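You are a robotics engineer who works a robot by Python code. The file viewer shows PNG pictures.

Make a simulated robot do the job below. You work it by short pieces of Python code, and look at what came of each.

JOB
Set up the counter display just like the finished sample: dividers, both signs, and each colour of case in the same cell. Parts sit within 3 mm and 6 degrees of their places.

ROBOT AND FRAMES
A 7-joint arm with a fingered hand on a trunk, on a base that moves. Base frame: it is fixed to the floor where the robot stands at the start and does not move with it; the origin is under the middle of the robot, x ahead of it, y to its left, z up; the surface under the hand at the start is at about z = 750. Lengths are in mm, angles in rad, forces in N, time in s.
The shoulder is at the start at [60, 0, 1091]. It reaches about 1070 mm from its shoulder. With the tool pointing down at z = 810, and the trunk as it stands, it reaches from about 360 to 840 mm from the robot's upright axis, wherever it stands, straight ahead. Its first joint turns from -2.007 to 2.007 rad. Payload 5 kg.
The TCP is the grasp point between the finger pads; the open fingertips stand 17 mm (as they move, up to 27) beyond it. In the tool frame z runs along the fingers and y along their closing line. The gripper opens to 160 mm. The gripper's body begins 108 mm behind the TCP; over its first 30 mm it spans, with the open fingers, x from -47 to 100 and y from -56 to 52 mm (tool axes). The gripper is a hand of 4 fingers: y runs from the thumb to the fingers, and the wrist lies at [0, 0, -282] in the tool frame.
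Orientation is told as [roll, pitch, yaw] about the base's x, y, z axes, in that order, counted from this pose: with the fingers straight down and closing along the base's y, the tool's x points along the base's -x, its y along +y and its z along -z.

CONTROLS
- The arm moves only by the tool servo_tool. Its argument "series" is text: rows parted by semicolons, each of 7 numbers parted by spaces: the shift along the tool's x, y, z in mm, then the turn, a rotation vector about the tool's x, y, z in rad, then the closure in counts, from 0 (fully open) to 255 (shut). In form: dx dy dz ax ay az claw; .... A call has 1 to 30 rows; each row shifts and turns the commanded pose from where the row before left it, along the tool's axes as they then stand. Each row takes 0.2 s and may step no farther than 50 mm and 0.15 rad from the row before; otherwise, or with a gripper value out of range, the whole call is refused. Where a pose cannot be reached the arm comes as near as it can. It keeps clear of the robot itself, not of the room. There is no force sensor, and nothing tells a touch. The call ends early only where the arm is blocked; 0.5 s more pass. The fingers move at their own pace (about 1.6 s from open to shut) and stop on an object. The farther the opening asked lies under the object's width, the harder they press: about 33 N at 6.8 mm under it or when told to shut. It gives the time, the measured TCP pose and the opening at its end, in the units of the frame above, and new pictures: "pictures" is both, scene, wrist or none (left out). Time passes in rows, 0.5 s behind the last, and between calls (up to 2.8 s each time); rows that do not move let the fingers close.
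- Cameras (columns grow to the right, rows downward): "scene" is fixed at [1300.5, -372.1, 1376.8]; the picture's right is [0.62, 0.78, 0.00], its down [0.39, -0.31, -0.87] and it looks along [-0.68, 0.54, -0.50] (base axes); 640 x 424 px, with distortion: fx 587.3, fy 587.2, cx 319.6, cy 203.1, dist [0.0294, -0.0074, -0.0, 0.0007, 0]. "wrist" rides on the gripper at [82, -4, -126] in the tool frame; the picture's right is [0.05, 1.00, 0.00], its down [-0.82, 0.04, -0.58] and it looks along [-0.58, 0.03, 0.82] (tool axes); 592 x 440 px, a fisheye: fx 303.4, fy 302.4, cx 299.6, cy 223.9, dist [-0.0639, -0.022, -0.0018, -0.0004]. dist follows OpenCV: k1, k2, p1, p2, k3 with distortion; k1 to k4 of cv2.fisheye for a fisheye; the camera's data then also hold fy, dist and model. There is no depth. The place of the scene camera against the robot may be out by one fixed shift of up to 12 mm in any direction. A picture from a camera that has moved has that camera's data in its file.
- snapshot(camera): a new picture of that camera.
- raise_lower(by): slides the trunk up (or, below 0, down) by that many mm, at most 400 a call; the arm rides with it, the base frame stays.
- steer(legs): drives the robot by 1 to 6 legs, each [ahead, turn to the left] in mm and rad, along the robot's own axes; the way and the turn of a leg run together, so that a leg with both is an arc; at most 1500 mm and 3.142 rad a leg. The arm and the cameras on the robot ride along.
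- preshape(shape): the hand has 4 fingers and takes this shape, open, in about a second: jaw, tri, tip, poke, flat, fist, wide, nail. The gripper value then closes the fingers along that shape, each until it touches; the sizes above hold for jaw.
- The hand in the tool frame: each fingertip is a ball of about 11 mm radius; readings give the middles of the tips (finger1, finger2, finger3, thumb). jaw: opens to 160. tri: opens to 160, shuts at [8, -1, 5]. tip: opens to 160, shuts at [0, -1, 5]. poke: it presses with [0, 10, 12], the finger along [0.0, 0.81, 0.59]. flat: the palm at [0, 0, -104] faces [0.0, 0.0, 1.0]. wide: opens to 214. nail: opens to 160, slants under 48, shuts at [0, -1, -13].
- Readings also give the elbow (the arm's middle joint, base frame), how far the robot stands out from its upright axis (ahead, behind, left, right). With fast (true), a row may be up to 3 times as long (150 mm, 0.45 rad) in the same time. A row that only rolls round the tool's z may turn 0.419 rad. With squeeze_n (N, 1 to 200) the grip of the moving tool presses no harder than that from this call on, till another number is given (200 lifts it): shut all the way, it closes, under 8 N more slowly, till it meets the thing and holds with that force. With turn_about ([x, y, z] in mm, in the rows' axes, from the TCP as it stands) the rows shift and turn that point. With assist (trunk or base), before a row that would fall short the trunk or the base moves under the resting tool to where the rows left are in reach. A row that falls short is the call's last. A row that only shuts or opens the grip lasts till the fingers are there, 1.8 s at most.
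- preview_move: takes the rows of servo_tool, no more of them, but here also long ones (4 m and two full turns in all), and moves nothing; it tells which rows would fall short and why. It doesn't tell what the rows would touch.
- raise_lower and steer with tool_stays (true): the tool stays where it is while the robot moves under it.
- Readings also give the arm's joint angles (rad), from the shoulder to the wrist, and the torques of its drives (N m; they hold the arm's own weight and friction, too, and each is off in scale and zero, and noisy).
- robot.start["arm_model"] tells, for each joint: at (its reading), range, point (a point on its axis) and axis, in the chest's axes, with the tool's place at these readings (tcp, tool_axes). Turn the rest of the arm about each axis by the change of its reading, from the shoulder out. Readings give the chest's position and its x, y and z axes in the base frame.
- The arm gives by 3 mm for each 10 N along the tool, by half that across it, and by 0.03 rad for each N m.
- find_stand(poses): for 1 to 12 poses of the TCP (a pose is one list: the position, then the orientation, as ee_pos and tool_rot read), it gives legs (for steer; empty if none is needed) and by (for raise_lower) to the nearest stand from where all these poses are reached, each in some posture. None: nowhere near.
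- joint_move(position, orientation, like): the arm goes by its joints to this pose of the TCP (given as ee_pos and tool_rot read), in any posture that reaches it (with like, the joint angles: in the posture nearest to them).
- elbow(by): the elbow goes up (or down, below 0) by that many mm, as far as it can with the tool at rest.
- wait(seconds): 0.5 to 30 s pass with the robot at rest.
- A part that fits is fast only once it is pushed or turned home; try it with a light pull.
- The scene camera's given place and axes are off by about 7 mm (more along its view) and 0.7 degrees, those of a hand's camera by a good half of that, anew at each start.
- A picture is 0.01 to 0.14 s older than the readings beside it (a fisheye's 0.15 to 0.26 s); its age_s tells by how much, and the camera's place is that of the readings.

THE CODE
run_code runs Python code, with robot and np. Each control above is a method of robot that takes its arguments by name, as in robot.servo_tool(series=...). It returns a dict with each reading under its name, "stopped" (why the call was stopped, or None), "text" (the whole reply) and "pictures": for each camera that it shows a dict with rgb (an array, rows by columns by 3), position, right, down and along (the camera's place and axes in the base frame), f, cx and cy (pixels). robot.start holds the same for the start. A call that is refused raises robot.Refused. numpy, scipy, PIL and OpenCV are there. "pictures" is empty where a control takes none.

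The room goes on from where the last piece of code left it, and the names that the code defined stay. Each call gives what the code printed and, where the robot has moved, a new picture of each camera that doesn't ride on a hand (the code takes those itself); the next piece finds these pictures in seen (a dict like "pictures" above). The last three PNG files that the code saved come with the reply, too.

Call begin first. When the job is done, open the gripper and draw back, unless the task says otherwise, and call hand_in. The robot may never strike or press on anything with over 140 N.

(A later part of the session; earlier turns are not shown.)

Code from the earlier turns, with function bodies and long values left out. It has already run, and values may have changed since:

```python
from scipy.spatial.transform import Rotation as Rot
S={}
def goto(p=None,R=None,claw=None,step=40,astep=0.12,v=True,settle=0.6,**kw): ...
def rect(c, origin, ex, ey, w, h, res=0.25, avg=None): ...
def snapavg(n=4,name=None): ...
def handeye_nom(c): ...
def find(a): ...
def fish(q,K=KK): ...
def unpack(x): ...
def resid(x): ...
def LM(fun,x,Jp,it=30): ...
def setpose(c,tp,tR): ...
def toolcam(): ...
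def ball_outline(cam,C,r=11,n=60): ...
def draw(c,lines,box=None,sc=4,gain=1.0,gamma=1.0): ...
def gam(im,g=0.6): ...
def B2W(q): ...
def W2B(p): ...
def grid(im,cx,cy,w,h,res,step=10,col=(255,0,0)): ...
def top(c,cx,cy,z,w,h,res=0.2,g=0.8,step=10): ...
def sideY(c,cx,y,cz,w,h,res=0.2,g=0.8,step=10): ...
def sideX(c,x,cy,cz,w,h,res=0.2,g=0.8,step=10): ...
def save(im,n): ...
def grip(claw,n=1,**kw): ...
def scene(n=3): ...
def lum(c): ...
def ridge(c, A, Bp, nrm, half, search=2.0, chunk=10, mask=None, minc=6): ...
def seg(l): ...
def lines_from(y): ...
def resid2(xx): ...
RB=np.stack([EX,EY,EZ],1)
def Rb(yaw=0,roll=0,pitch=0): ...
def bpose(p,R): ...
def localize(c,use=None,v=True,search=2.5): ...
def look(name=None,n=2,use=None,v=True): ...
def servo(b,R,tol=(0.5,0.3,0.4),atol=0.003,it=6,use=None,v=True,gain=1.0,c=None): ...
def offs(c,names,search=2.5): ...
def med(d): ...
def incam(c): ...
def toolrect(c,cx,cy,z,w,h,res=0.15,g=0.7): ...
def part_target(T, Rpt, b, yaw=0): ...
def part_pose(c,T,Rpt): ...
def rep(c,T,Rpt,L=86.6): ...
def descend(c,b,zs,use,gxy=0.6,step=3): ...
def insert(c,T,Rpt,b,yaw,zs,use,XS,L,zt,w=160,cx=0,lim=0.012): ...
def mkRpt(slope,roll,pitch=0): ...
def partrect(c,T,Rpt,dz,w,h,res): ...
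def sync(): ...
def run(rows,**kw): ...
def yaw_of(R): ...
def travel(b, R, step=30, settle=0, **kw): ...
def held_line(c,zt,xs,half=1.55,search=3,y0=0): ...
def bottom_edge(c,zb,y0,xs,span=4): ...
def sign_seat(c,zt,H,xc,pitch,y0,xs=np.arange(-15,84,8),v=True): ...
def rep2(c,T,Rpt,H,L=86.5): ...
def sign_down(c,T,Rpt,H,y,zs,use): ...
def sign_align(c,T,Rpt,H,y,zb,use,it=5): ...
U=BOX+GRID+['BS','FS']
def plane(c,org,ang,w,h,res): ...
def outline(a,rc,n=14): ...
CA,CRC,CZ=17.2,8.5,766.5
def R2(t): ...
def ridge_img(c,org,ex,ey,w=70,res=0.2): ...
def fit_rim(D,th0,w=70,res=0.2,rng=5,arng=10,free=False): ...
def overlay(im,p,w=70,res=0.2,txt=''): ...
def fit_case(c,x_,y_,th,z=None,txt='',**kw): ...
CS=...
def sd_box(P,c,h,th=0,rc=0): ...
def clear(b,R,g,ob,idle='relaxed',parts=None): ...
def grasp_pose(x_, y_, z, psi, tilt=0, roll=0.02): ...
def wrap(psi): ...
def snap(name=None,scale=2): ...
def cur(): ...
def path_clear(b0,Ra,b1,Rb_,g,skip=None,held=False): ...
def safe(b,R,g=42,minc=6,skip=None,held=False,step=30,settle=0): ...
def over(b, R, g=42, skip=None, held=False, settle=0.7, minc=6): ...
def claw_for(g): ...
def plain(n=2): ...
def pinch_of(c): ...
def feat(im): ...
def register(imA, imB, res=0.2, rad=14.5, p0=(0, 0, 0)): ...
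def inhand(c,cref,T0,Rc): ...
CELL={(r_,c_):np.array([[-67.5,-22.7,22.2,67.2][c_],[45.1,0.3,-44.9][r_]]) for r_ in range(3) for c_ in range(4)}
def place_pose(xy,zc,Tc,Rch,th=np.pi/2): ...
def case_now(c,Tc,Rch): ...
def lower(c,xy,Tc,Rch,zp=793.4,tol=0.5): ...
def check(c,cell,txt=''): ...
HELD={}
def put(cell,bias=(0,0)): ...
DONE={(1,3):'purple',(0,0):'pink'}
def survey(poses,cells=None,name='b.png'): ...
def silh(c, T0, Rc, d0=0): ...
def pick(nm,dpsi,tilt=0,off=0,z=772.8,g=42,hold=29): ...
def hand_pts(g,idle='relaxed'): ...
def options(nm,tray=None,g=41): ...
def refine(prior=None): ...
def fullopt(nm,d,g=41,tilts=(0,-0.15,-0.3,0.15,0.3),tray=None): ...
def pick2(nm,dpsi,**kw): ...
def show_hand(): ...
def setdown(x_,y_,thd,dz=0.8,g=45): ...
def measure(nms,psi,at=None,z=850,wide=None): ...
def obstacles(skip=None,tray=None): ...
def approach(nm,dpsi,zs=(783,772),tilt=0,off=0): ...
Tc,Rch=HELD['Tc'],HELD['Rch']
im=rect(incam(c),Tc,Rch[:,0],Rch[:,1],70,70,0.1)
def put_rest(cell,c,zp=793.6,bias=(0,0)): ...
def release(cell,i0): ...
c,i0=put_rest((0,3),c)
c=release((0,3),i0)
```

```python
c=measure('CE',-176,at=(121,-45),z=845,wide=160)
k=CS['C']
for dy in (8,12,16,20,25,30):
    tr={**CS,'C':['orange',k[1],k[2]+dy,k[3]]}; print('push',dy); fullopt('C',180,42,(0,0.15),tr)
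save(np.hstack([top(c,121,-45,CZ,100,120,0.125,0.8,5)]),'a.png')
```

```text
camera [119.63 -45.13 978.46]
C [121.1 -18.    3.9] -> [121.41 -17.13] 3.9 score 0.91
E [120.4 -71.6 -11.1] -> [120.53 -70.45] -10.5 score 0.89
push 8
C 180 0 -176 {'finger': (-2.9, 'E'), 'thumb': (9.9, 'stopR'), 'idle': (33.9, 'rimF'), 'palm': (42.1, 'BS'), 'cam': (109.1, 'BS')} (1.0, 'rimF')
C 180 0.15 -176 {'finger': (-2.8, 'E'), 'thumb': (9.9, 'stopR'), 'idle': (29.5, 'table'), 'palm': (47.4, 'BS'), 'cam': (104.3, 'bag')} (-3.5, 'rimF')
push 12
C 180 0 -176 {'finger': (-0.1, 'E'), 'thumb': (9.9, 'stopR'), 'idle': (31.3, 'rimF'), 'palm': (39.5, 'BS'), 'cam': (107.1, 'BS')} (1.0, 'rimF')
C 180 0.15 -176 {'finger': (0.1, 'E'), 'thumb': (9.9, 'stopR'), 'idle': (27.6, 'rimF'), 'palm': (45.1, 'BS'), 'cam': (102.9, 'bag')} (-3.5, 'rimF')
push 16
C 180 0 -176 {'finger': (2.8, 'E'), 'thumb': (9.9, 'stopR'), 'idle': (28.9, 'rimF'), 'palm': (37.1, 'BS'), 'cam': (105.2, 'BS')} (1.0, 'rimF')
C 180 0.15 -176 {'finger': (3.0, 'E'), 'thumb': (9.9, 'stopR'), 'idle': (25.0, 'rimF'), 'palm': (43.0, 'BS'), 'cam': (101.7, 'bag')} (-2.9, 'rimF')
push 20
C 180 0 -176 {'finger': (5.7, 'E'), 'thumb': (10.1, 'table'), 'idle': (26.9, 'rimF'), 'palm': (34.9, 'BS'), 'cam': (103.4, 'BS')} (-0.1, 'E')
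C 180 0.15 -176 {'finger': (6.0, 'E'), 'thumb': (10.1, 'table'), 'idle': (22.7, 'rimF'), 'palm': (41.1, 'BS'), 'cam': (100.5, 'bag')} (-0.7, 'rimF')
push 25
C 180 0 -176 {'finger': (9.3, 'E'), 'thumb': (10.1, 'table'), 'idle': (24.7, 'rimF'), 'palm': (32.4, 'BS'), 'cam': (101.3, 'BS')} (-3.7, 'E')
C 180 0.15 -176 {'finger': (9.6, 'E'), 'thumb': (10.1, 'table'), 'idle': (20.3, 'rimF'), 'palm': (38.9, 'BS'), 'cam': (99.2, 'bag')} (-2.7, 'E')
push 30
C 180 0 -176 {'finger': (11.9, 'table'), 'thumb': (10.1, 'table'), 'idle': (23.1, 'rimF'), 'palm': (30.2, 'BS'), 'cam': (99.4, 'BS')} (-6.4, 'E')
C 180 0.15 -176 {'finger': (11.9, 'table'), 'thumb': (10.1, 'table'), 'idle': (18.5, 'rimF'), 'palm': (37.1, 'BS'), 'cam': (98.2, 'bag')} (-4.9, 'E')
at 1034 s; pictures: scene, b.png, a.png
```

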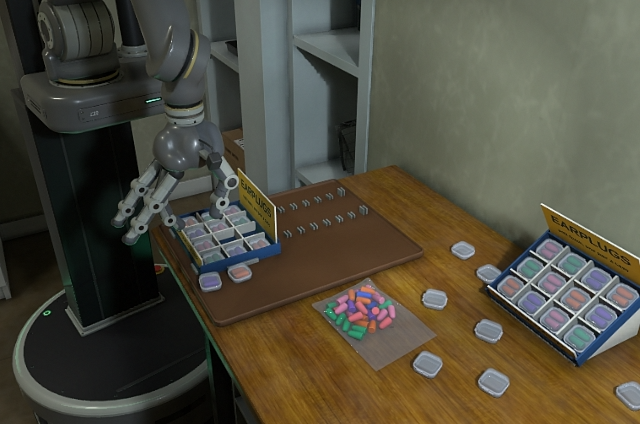

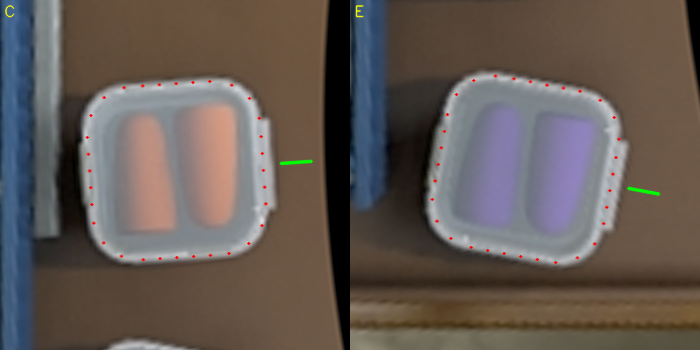

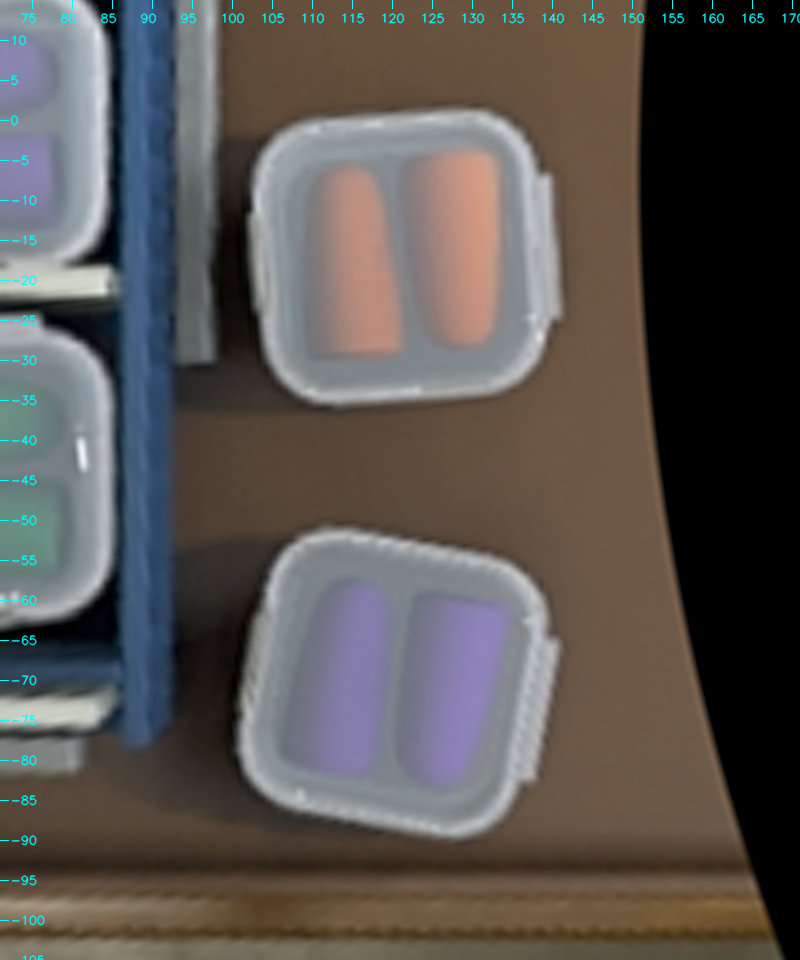

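```python
FT=np.array([0,33.5,6.2])
def ball(c): return W2B(c['ep']+c['eR']@FT)
def ball_pose(p,psi,roll=0.0):
    R=Rb(psi)@Rot.from_euler('x',-roll).as_matrix(); return W2B(B2W(p)-R@FT),R
print(S['r']['opening'],S['r']['fingertips'])
psi=np.radians(-178)
b,R=ball_pose([122.6,-44.0,797],psi); over(b,R,46)
c=plain(2); p,s,ov=fit_case(c,*CS['C'][1:3],np.radians(CS['C'][3])); print(ball(c),p,s)
goto(S['cp']+RB@(np.array([122.6,-44.0,787])-ball(c)),step=3,v=False); c=plain(2); print(ball(c))
goto(S['cp']+RB@(np.array([122.6,-43.5,783])-ball(c)),step=2,v=False); c=plain(2); print(ball(c),RB.T@(S['cp']-c['ep']))
save(draw(c,[],None,2),'a.png')
```

```text
44.1 [[30.0, 124.7, -15.2], [0.1, 33.3, 7.2], [-30.1, 124.1, -15.8], [-0.7, -36.9, 4.9]]
[120.22 -44.43 797.27] [122.21 -16.99   0.07] 0.8031895203626881
[122.91 -41.83 786.96]
[122.91 -45.21 784.5 ] [ 1.71 -0.03 -1.73]
at 1042 s; pictures: scene, a.png
```

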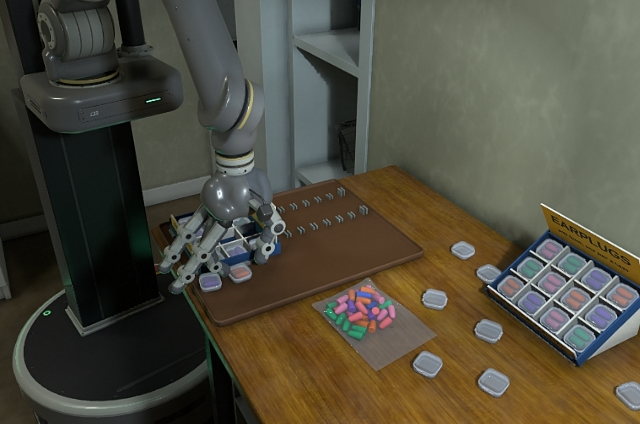

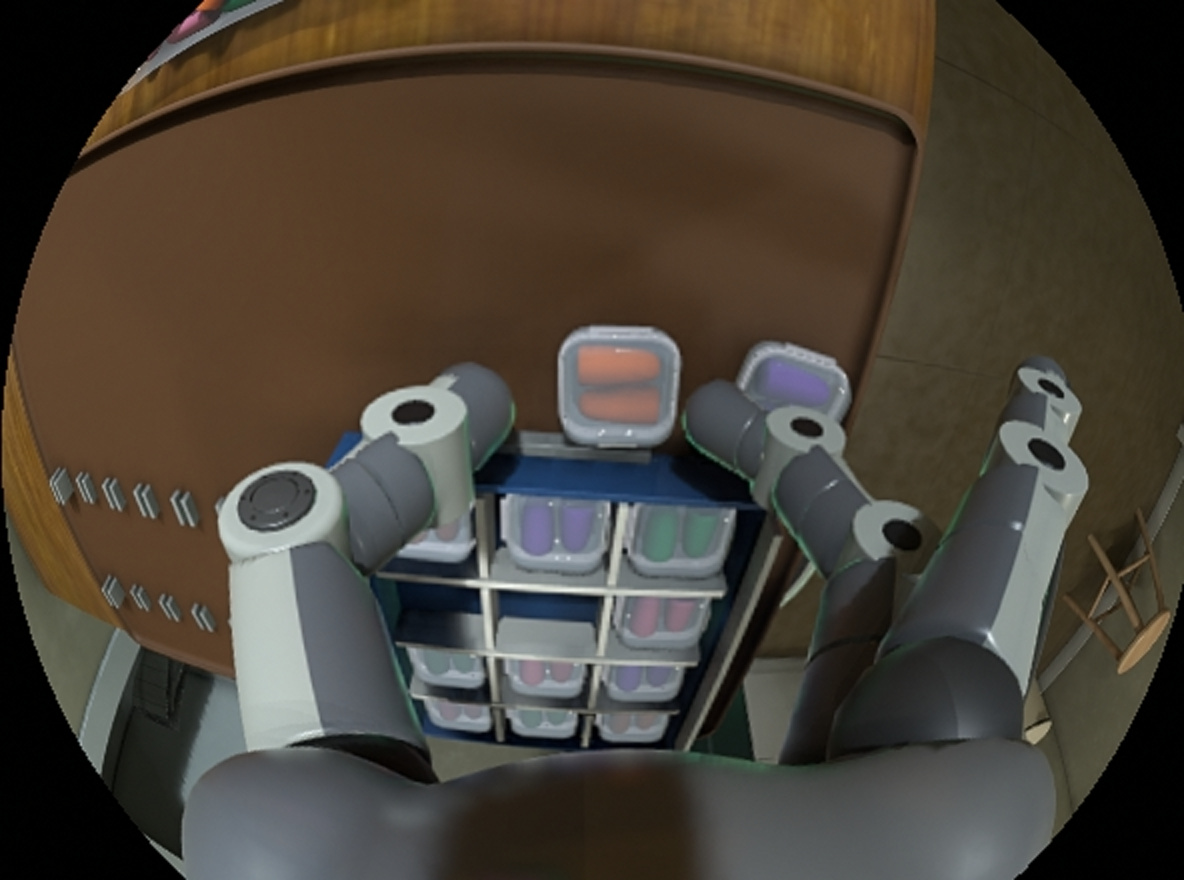

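```python
ims=[]
def stepC(d,nm='C'):
    goto(S['cp']+RB@np.array(d,float),step=1.5,v=False); c=plain(2); k=CS[nm]
    p,s,ov=fit_case(c,k[1],k[2]+d[1]*0.5,np.radians(k[3]),rng=6,txt=nm); ims.append(ov)
    print('ball',ball(c),'cmd-act',RB.T@(S['cp']-c['ep']),'case',p[:2],round(np.degrees(p[2]),1),round(s,2))
    if s>0.55: k[1:]=[p[0],p[1],np.degrees(p[2])]
    return c
c=stepC([-1,3,-1.5]); c=stepC([0,4,-1]); save(np.hstack(ims),'b.png')
```

```text
ball [122.33 -41.71 782.58] cmd-act [ 1.31 -0.52 -1.34] case [121.88 -16.61] 3.1 0.77
ball [121.71 -39.1  782.1 ] cmd-act [ 1.89  0.85 -1.81] case [121.46 -15.91] 4.8 0.64
at 1045 s; pictures: scene, b.png
```

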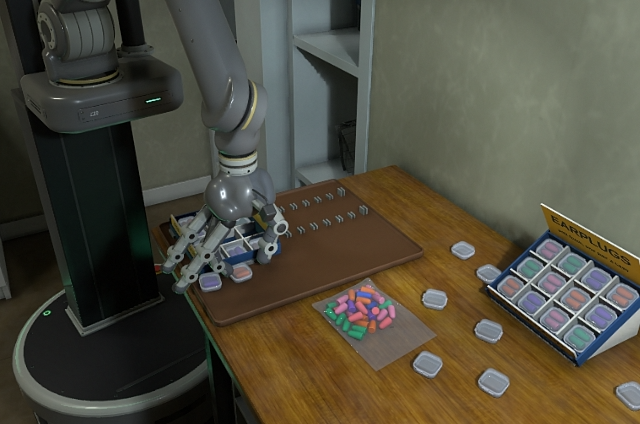

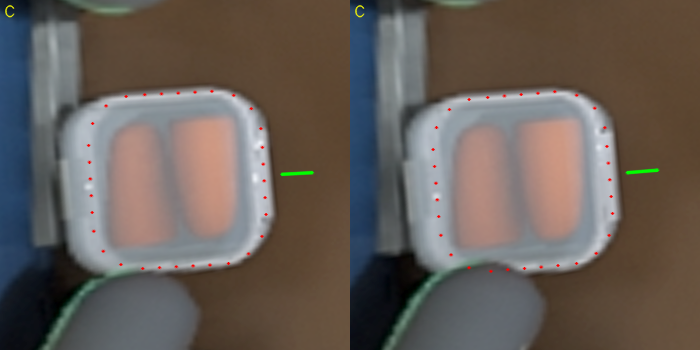

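```python
ims=[]; c=stepC([0,4,-1]); c=stepC([0,4,-0.5]); save(np.hstack(ims),'b.png')
```

```text
ball [121.74 -34.43 780.03] cmd-act [ 1.88  0.19 -0.76] case [121.68  -9.98] 2.4 0.67
ball [122.12 -31.4  779.43] cmd-act [ 1.49  1.16 -0.67] case [121.68  -6.89] 4.6 0.67
at 1048 s; pictures: scene, b.png
```

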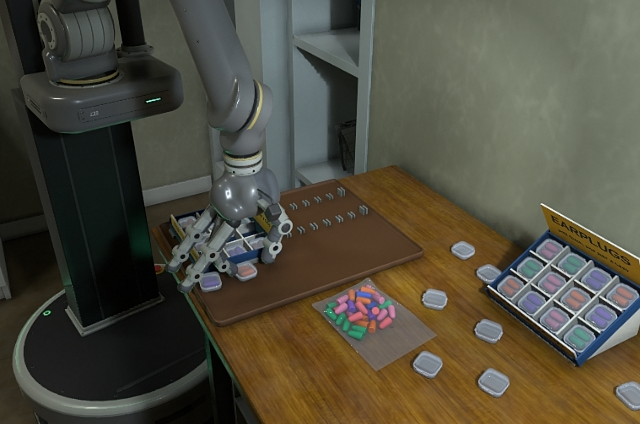

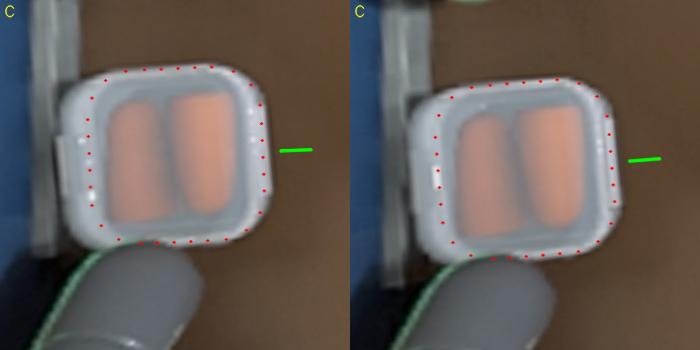

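```python
ims=[]; c=stepC([0,4,0]); c=stepC([0,3.5,0])
goto(S['cp']+RB@np.array([0,-3,3.]),step=2,v=False,settle=0); goto(S['cp']+[0,0,25],step=8,v=False)
c=measure('CE',-176,at=(121,-30),z=845,wide=160); fullopt('C',180,41,(0,0.08))
```

```text
ball [121.75 -26.77 779.39] cmd-act [ 1.89  0.53 -0.62] case [121.33  -1.99] 1.2 0.7
ball [122.16 -23.28 779.25] cmd-act [ 1.48  0.55 -0.49] case [121.65   1.61] 1.0 0.7
camera [118.14 -29.91 978.  ]
C [121.6   1.6   1. ] -> [120.41   1.04] 2.9 score 0.91
E [120.5 -70.5 -10.5] -> [120.35 -70.82] -11.4 score 0.9
C 180 0 -177 {'finger': (4.7, 'E'), 'thumb': (9.6, 'stopR'), 'idle': (28.1, 'rimF'), 'palm': (35.6, 'BS'), 'cam': (104.1, 'BS')} (1.1, 'rimF')
C 180 0.08 -177 {'finger': (4.8, 'E'), 'thumb': (9.6, 'stopR'), 'idle': (26.0, 'rimF'), 'palm': (38.4, 'BS'), 'cam': (110.2, 'BS')} (-0.3, 'rimF')
at 1058 s; pictures: scene, b.png, a.png
```

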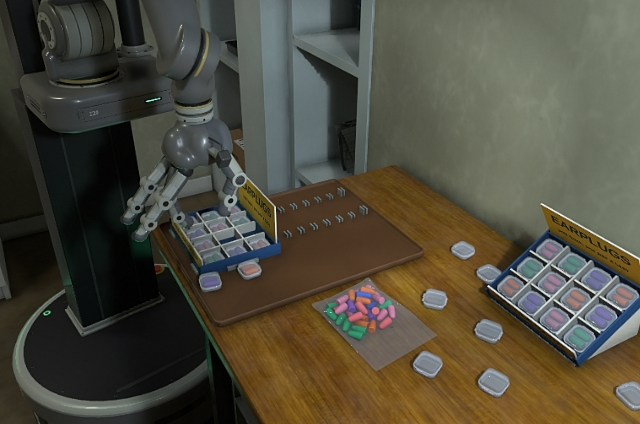

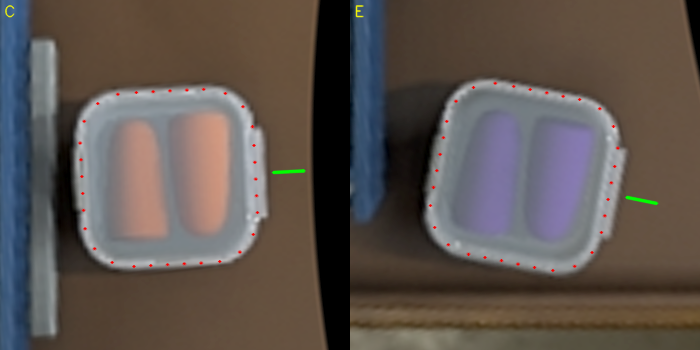

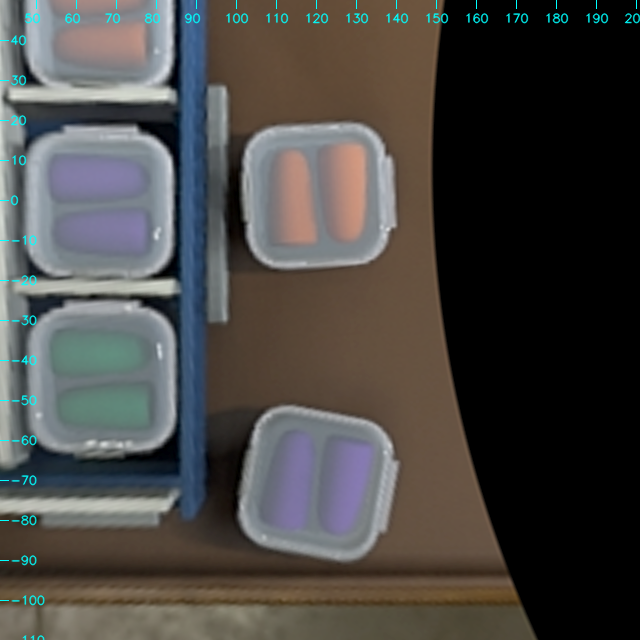

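```python
pr=CS['C'][1:3]; HELD.pop('low',None); pick2('C',180,z=772.8,hold=29.5); refine(pr); show_hand()
```

```text
C model clearance {'finger': (4.1, 'E'), 'thumb': (9.5, 'stopR'), 'idle': (27.8, 'rimF'), 'palm': (35.3, 'BS'), 'cam': (103.9, 'BS')} droop (0.7, 'rimF')
  pinch [118.36   1.94 798.69] case [120.76   1.59] 3.2 score 0.81 cmd-act [ 2.05 -0.89 -1.69]
  pinch [121.05   0.25 781.45] case [121.27   1.42] 2.5 score 0.78 cmd-act [ 1.58  0.18 -1.14]
  pinch [121.77   2.36 773.84] case [122.02   2.2 ] 2.6 score 0.79 cmd-act [ 0.66 -0.94 -2.18]
  opening 31.4 [[29.4, 102.6, 1.2], [0.3, 26.1, 6.1], [-30.1, 100.0, 2.0], [-0.8, -28.5, 4.3]]
  opening 31.4 [[29.4, 95.3, 3.5], [0.3, 26.1, 6.1], [-29.5, 95.0, 4.8], [-0.8, -28.5, 4.3]]
  in hand shift [ 0.09 -0.12] 0.0 corr 0.991
  Tc [ 0.32  0.16 12.35]
  outline [[-1.44, 0.02], [-1.71, 0.18]] before grip [[-1.24, 0.07], [-1.51, 0.17]] was 0.09
  prior -1.57
  now -1.19 [-0.96  0.16 12.34]
at 1071 s; pictures: scene, b.png, a.png
```

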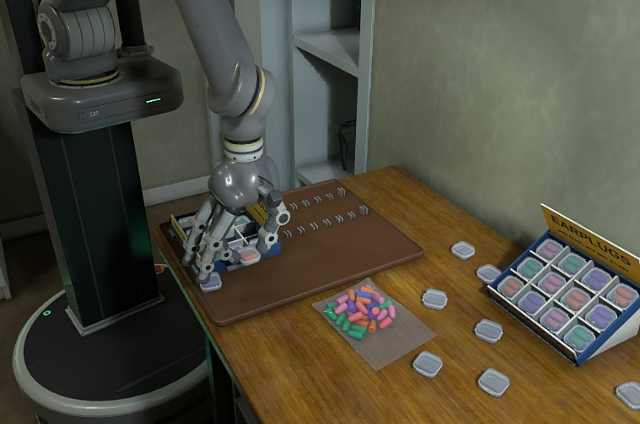

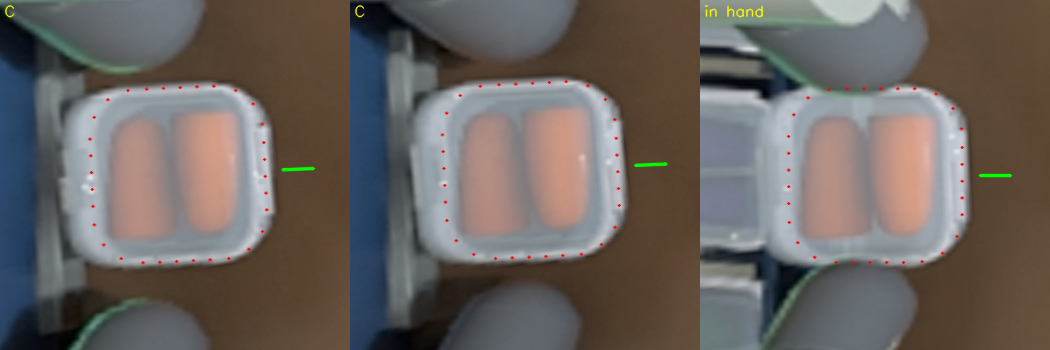

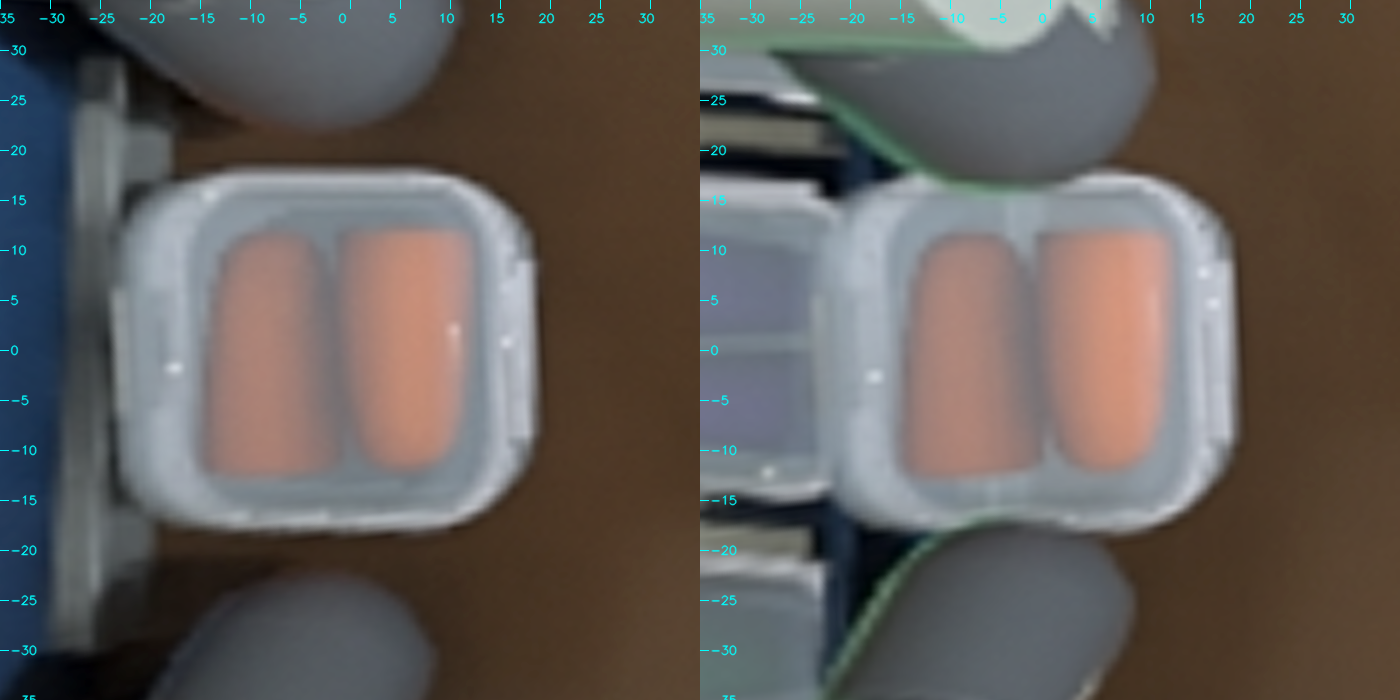

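```python
put((1,2)); DONE[1,2]='orange'
k=CS['E']
for dx,dy in ((0,0),(0,15),(0,25),(5,40),(10,60)):
    tr={'E':['purple',k[1]+dx,k[2]+dy,k[3]]}; print('push',dx,dy); fullopt('E',180,42,(0,-0.33),tr); fullopt('E',0,42,(0,),tr)
```

```text
place clearance {'finger': (2.3, 'wx45'), 'thumb': (1.9, 'wx0'), 'idle': (17.2, 'wx90'), 'palm': (57.3, 'BS'), 'cam': (54.0, 'BS')} (32.2, 'BS')
loc [ 19.79   1.4  815.54] ang mrad [   -1.8   -15.5 -1573.3] sig [0.1  0.07 0.13] mad 0.37 {'left': 10, 'right': 6, 'backout': 8, 'LF': 4, 'LB': 7, 'SL': 3, 'SM': 4, 'SR': 10, 'BS': 20, 'FS': 15} d [-0.42 -0.48 -0.55]
  in hand shift [0.93 0.68] -5.3 corr 0.434
  before release: case [ 22.15   0.43 786.11] 90.0 pinch z 793.4 cmd-act [ 2.35 -0.43 -0.59] sig [0.08 0.07 0.13]
  landed (1, 2) off [-0.69  1.56] turn -0.2 score 0.79
  signs {'BS': -0.15, 'FS': 0.3} q7 0.351
push 0 0
E 180 0 -191 {'finger': (-0.1, 'rimF'), 'thumb': (10.1, 'table'), 'idle': (34.2, 'table'), 'palm': (87.0, 'BS'), 'cam': (127.0, 'rimR')} (13.1, 'table')
E 180 -0.33 -191 {'finger': (-0.1, 'rimF'), 'thumb': (10.1, 'table'), 'idle': (23.3, 'table'), 'palm': (72.2, 'BS'), 'cam': (121.2, 'FS')} (3.3, 'table')
E 0 0 -11 {'finger': (11.9, 'table'), 'thumb': (-1.7, 'rimF'), 'idle': (17.4, 'wx90'), 'palm': (91.6, 'FS'), 'cam': (98.5, 'FS')} (4.1, 'stopR')
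push 0 15
E 180 0 -191 {'finger': (3.3, 'rimF'), 'thumb': (10.1, 'table'), 'idle': (34.2, 'table'), 'palm': (73.9, 'BS'), 'cam': (127.0, 'rimR')} (13.1, 'table')
E 180 -0.33 -191 {'finger': (3.3, 'rimF'), 'thumb': (10.1, 'table'), 'idle': (23.3, 'table'), 'palm': (58.3, 'BS'), 'cam': (122.2, 'FS')} (3.3, 'table')
E 0 0 -11 {'finger': (11.9, 'table'), 'thumb': (0.3, 'rimF'), 'idle': (15.3, 'back'), 'palm': (81.4, 'BS'), 'cam': (100.0, 'FS')} (6.7, 'wx90')
push 0 25
E 180 0 -191 {'finger': (10.5, 'rimF'), 'thumb': (10.1, 'table'), 'idle': (34.2, 'table'), 'palm': (65.6, 'BS'), 'cam': (127.0, 'rimR')} (13.1, 'table')
E 180 -0.33 -191 {'finger': (9.2, 'wx90'), 'thumb': (10.1, 'table'), 'idle': (23.3, 'table'), 'palm': (49.2, 'BS'), 'cam': (118.1, 'BS')} (3.3, 'table')
E 0 0 -11 {'finger': (11.9, 'table'), 'thumb': (7.8, 'rimF'), 'idle': (14.2, 'BS'), 'palm': (72.9, 'BS'), 'cam': (96.2, 'BS')} (6.7, 'wx90')
push 5 40
E 180 0 -191 {'finger': (11.9, 'table'), 'thumb': (10.1, 'table'), 'idle': (34.2, 'table'), 'palm': (54.8, 'BS'), 'cam': (126.7, 'rimR')} (9.0, 'rimF')
E 180 -0.33 -191 {'finger': (10.0, 'wx90'), 'thumb': (10.1, 'table'), 'idle': (23.3, 'table'), 'palm': (36.3, 'BS'), 'cam': (108.7, 'BS')} (3.3, 'table')
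E 0 0 -11 {'finger': (11.9, 'table'), 'thumb': (10.1, 'table'), 'idle': (15.3, 'BS'), 'palm': (61.5, 'BS'), 'cam': (83.2, 'BS')} (11.7, 'wx90')
push 10 60
E 180 0 -191 {'finger': (11.9, 'table'), 'thumb': (10.1, 'table'), 'idle': (31.1, 'rimF'), 'palm': (43.1, 'BS'), 'cam': (126.5, 'rimR')} (1.0, 'rimF')
E 180 -0.33 -191 {'finger': (11.9, 'table'), 'thumb': (10.1, 'table'), 'idle': (22.4, 'rimF'), 'palm': (21.0, 'BS'), 'cam': (97.2, 'BS')} (-8.8, 'rimF')
E 0 0 -11 {'finger': (11.9, 'table'), 'thumb': (10.1, 'table'), 'idle': (16.0, 'BS'), 'palm': (48.4, 'BS'), 'cam': (67.0, 'BS')} (13.1, 'table')
at 1085 s; pictures: scene, b.png, a.png
```

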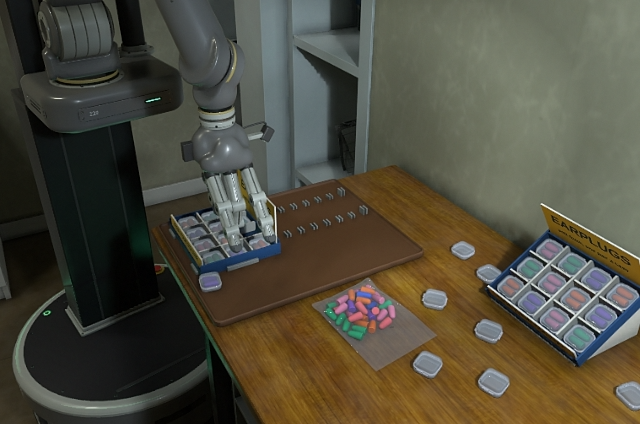

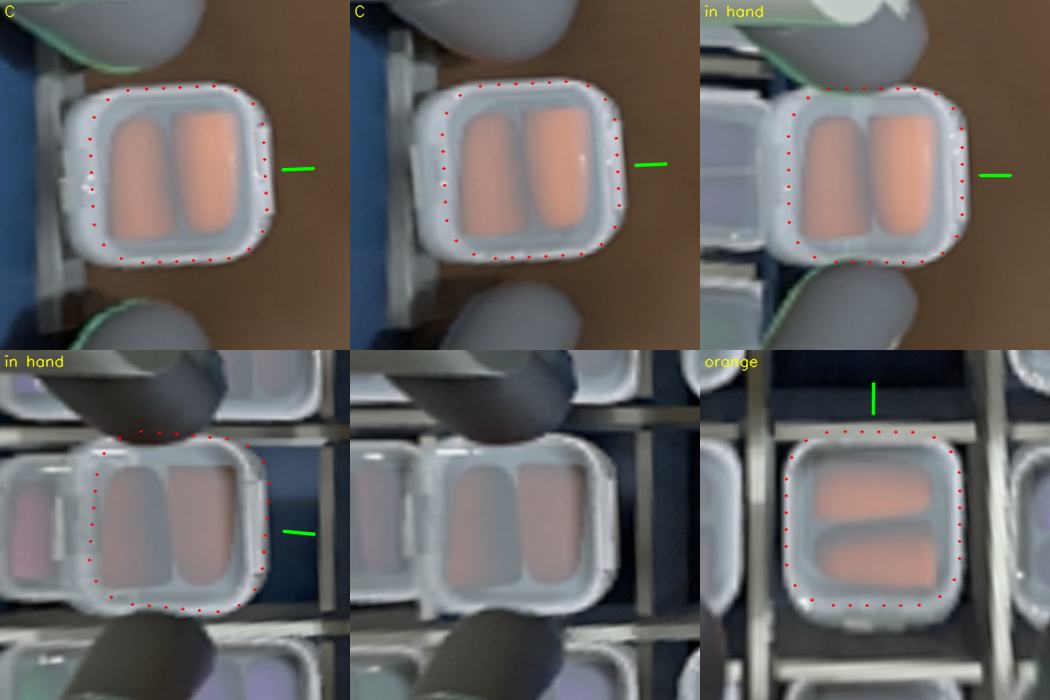

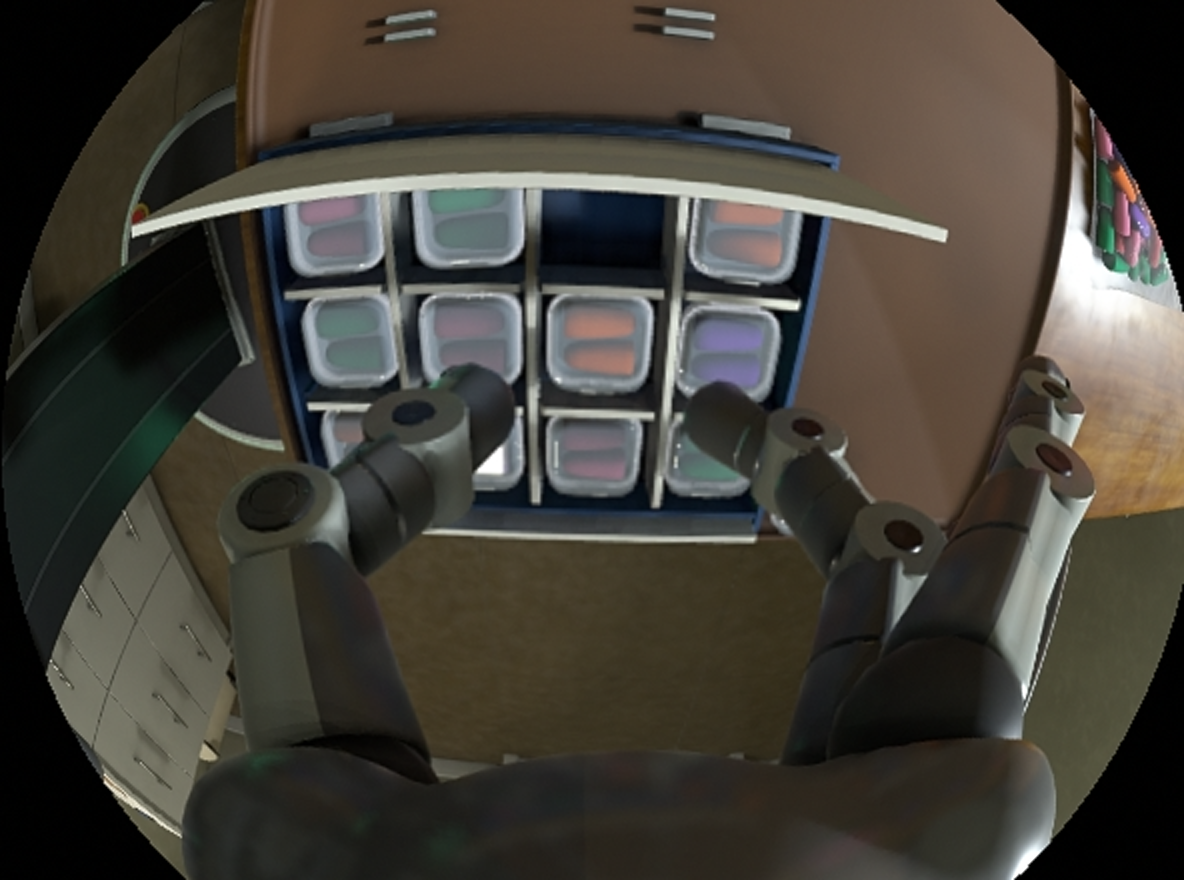

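```python
k=CS['E']; th=np.radians(k[3]); dr=np.array([-np.sin(th),np.cos(th)]); p0=np.array(k[1:3])-33*dr; print(p0,dr)
psi=wrap(th+np.pi); b,R=ball_pose([*p0,797],psi); over(b,R,46)
c=plain(2); p,s,ov=fit_case(c,k[1],k[2],th); print(ball(c),p,s)
goto(S['cp']+RB@(np.array([*p0,784])-ball(c)),step=3,v=False); c=plain(2); print(ball(c))
goto(S['cp']+RB@(np.array([*p0,778])-ball(c)),step=2,v=False); c=plain(2); print(ball(c),RB.T@(S['cp']-c['ep']))
ims=[]
for i in range(4): c=stepC([*(dr*7.5),0],'E')
save(np.hstack(ims),'b.png')
```

```text
[ 113.85 -103.17] [0.2  0.98]
[ 112.34 -100.93  797.32] [121.17 -70.41  -0.18] 0.8023699913373689
[ 112.26 -104.03  784.29]
[ 113.25 -104.23  778.77] [ 3.66 -0.31 -1.42]
ball [116.54 -97.4  778.16] cmd-act [ 1.88  0.21 -0.8 ] case [120.81 -70.73] -11.1 0.79
ball [117.52 -89.77 777.03] cmd-act [ 2.33 -0.05  0.28] case [121.51 -64.18] -9.6 0.74
ball [118.52 -81.25 778.16] cmd-act [ 2.83 -1.22 -0.84] case [122.54 -55.8 ] -9.1 0.72
ball [121.06 -75.33 777.44] cmd-act [ 1.77  0.2  -0.08] case [124.71 -49.86] -9.0 0.72
at 1103 s; pictures: scene, b.png
```

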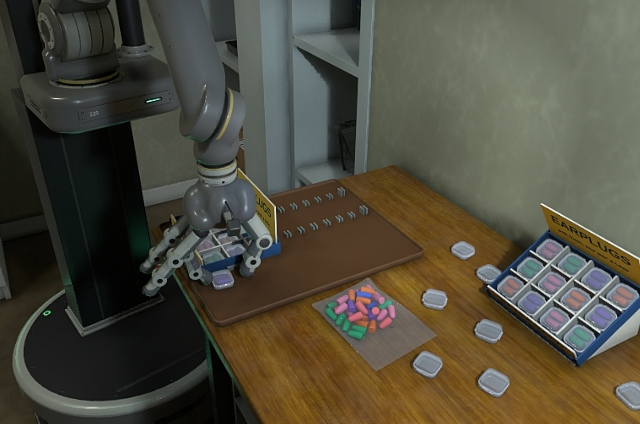

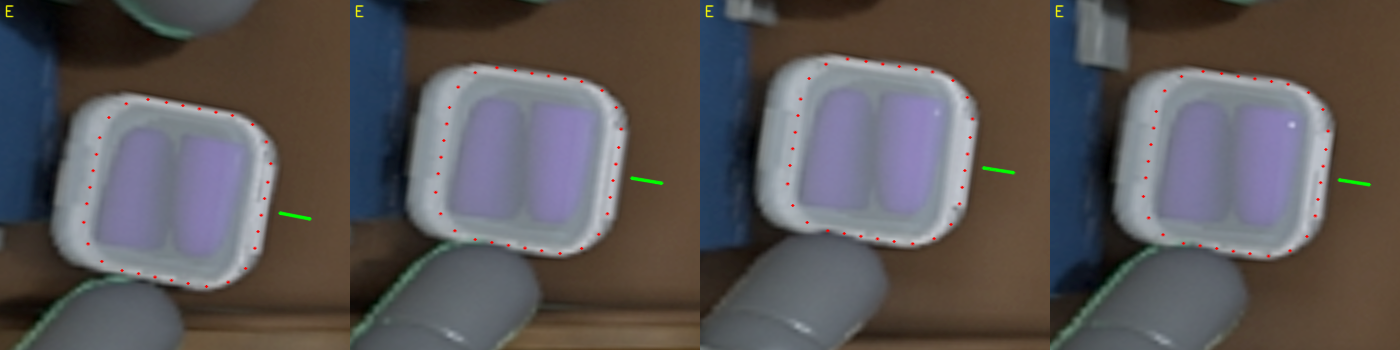

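```python
goto(S['cp']+RB@np.r_[-3*dr,3.],step=2,v=False,settle=0); goto(S['cp']+[0,0,25],step=8,v=False)
c=measure('E',-189,at=(118,-50),z=845,wide=160); fullopt('E',180,42,(-0.3,-0.36,-0.4))
for t in (-0.3,-0.36,-0.4):
    b,R=grasp_pose(*CELL[0,2],793.6,-np.pi/2,t); print(t,clear(b,R,32,obstacles('E'),'droop'))
```

```text
camera [115.84 -49.95 977.85]
E [124.7 -49.9  -9. ] -> [122.39 -49.95] -7.8 score 0.89
E 180 -0.3 -188 {'finger': (7.3, 'rimF'), 'thumb': (10.1, 'table'), 'idle': (24.3, 'table'), 'palm': (57.7, 'BS'), 'cam': (123.2, 'BS')} (4.2, 'table')
E 180 -0.36 -188 {'finger': (7.3, 'rimF'), 'thumb': (10.1, 'table'), 'idle': (22.2, 'table'), 'palm': (55.2, 'BS'), 'cam': (119.3, 'BS')} (2.4, 'table')
E 180 -0.4 -188 {'finger': (7.2, 'rimF'), 'thumb': (10.1, 'table'), 'idle': (20.7, 'table'), 'palm': (53.4, 'BS'), 'cam': (116.9, 'BS')} (1.3, 'table')
-0.3 {'finger': (2.3, 'wx45'), 'thumb': (1.6, 'wx0'), 'idle': (4.6, 'BS'), 'palm': (57.4, 'BS'), 'cam': (66.7, 'BS')}
-0.36 {'finger': (2.3, 'wx45'), 'thumb': (1.6, 'wx0'), 'idle': (7.7, 'BS'), 'palm': (60.5, 'BS'), 'cam': (68.6, 'BS')}
-0.4 {'finger': (2.3, 'wx45'), 'thumb': (1.6, 'wx0'), 'idle': (9.8, 'BS'), 'palm': (62.8, 'BS'), 'cam': (70.0, 'BS')}
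at 1110 s; pictures: scene, b.png, a.png
```

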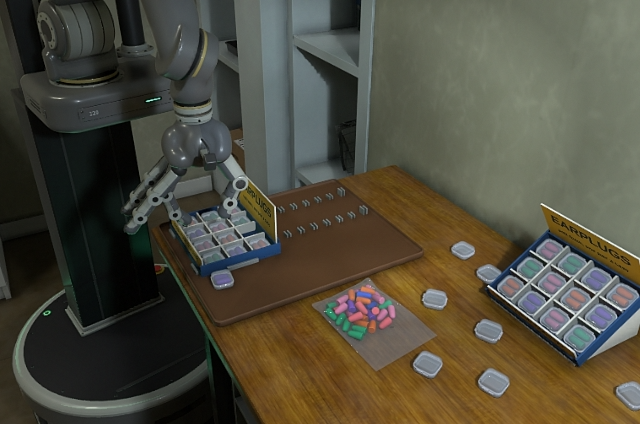

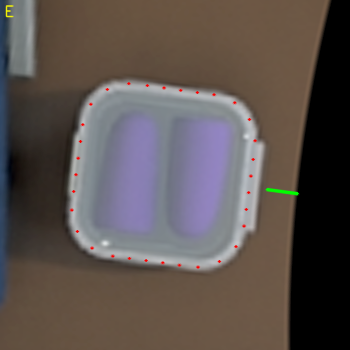

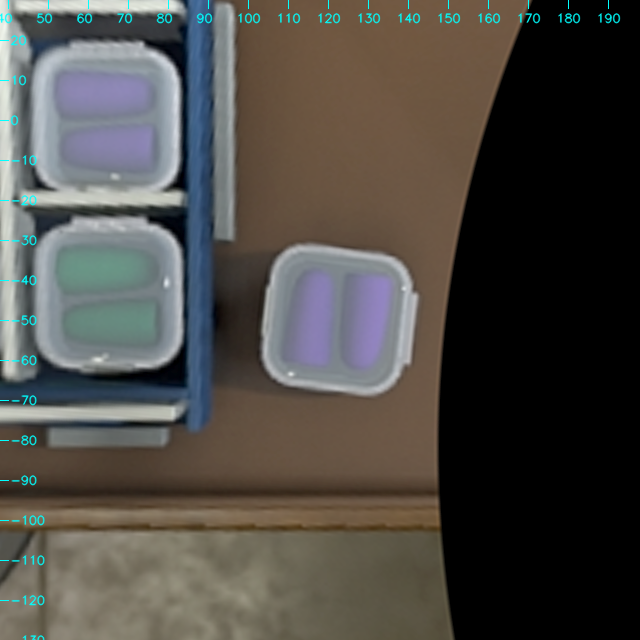

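```python
CS['E'][1]=123.4; CS['E'][3]=-8.3
pr=CS['E'][1:3]; HELD.pop('low',None); pick2('E',180,tilt=-0.36,z=772.2,hold=29.5); show_hand(); print(HELD['T0'],HELD['Tc'],HELD.get('low'))
```

```text
E model clearance {'finger': (6.6, 'rimF'), 'thumb': (9.1, 'table'), 'idle': (21.2, 'table'), 'palm': (54.2, 'BS'), 'cam': (119.3, 'BS')} droop (1.4, 'table')
  pinch [121.21 -49.42 797.84] case [124.29 -50.55] -6.8 score 0.87 cmd-act [ 2.19 -0.53 -0.84]
  pinch [123.73 -50.87 782.08] case [123.85 -50.75] -7.1 score 0.86 cmd-act [ 2.3   0.1  -0.92]
  pinch [123.68 -48.11 773.98] case [123.34 -49.38] -8.1 score 0.87 cmd-act [ 2.27 -2.12 -2.69]
  pinch z 773.2640685468735
  opening 34.1 [[30.4, 99.5, 3.3], [-0.6, 21.9, 4.7], [-30.6, 99.2, 3.0], [-0.3, -31.2, 4.2]]
  opening 30.4 [[30.1, 109.7, -3.7], [0.2, 24.3, 6.8], [-30.5, 109.9, -3.9], [0.5, -28.6, 4.4]]
  in hand shift [-0.56  2.32] 0.5 corr 0.992
  Tc [-3.19 -1.29 11.01]
[-2.66  1.03 11.24] [-3.19 -1.29 11.01] None
at 1125 s; pictures: scene, b.png, a.png
```

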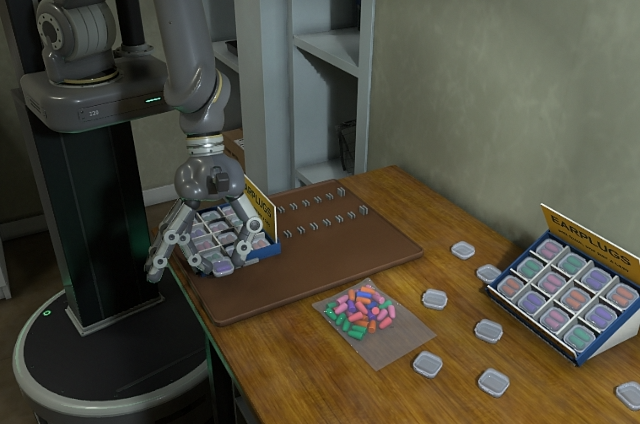

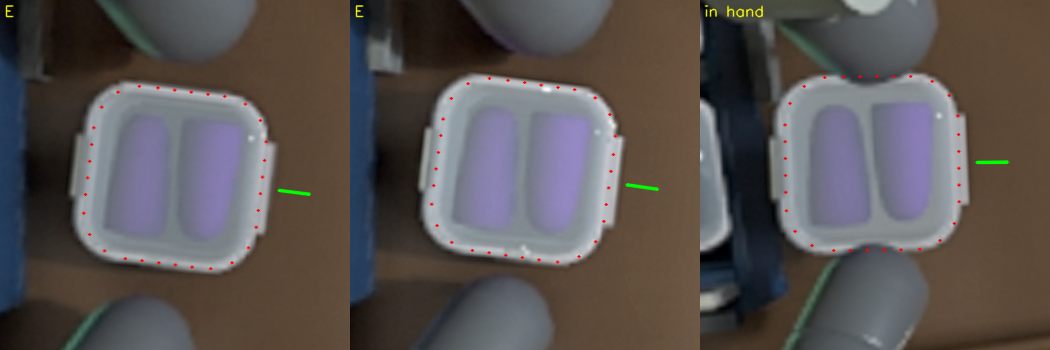

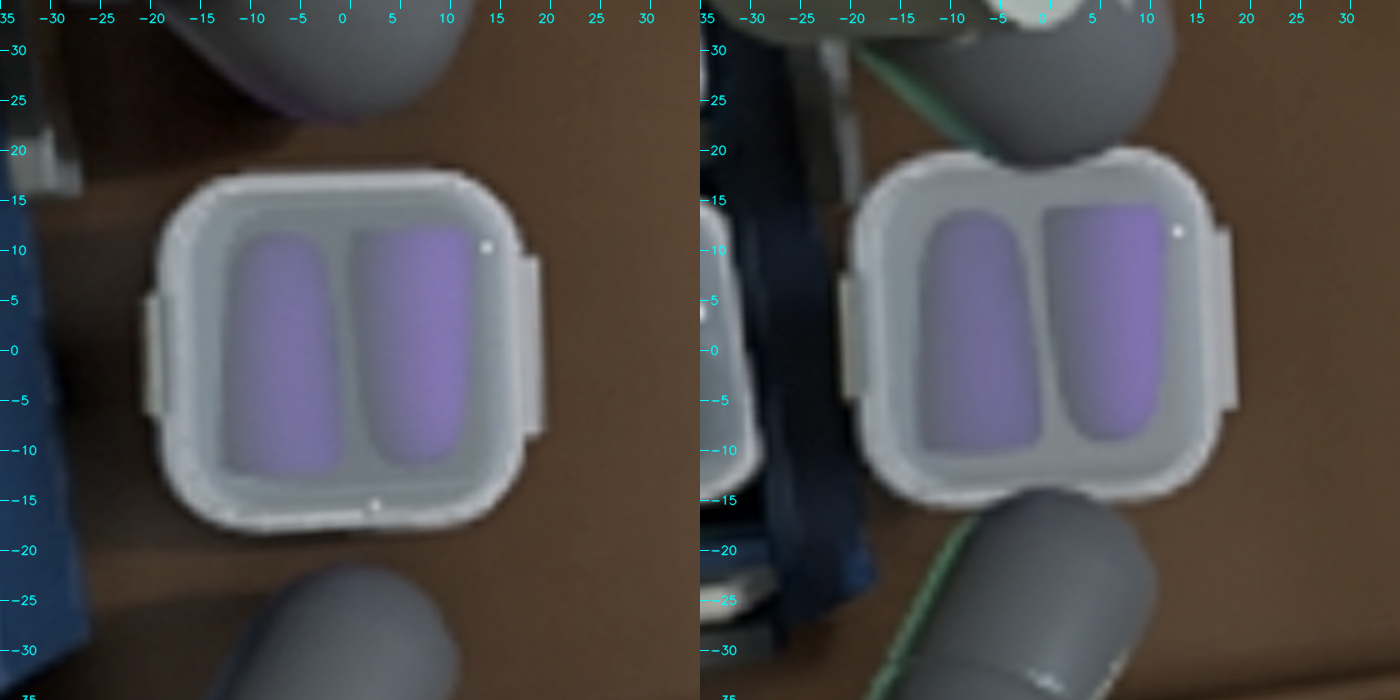

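```python
T0,Rc=HELD['T0'],HELD['Rc']
HELD['Tc']=T0+Rc[:,:2]@np.array([-0.7,2.3]); HELD['Rch']=Rc@Rot.from_euler('z',np.radians(1.6)).as_matrix()
Tc,Rch=HELD['Tc'],HELD['Rch']; xy=CELL[0,2]
b2,R=place_pose(xy,786.6,Tc,Rch); print(clear(b2,R,32,obstacles(),'droop'))
b,R=place_pose(xy+[0,-12],803,Tc,Rch); over(b,R,g=31,held=True)
c=look(None,3,U); print(S['r']['opening'],S['r']['fingertips'],case_now(c,Tc,Rch))
save(draw(c,[],None,2),'a.png')
im=rect(incam(c),Tc,Rch[:,0],Rch[:,1],70,70,0.1); save(np.hstack([grid(gam(im,0.9),0,0,70,70,0.1,5,(0,255,255)),top(c,22,45,780.5,70,70,0.1,0.8,5)]),'b.png')
```

```text
{'finger': (2.1, 'wx45'), 'thumb': (1.2, 'wx0'), 'idle': (9.8, 'BS'), 'palm': (59.7, 'BS'), 'cam': (68.3, 'BS')}
loc [ 21.35  32.78 812.94] ang mrad [  359.6   -21.6 -1610.2] sig [0.11 0.05 0.17] mad 0.34 {'left': 6, 'right': 8, 'backin': 15, 'LF': 8, 'LB': 2, 'SL': 4, 'SM': 9, 'SR': 13, 'BS': 20, 'FS': 11} d [-0.58 -1.18  0.36]
29.1 [[29.6, 112.1, -5.1], [0.5, 24.2, 5.1], [-30.4, 112.3, -5.2], [-0.3, -28.8, 5.1]] (array([ 20.2 ,  33.59, 801.5 ]), np.float64(89.73823798915755), array([0., 0.]))
at 1132 s; pictures: scene, a.png, b.png
```

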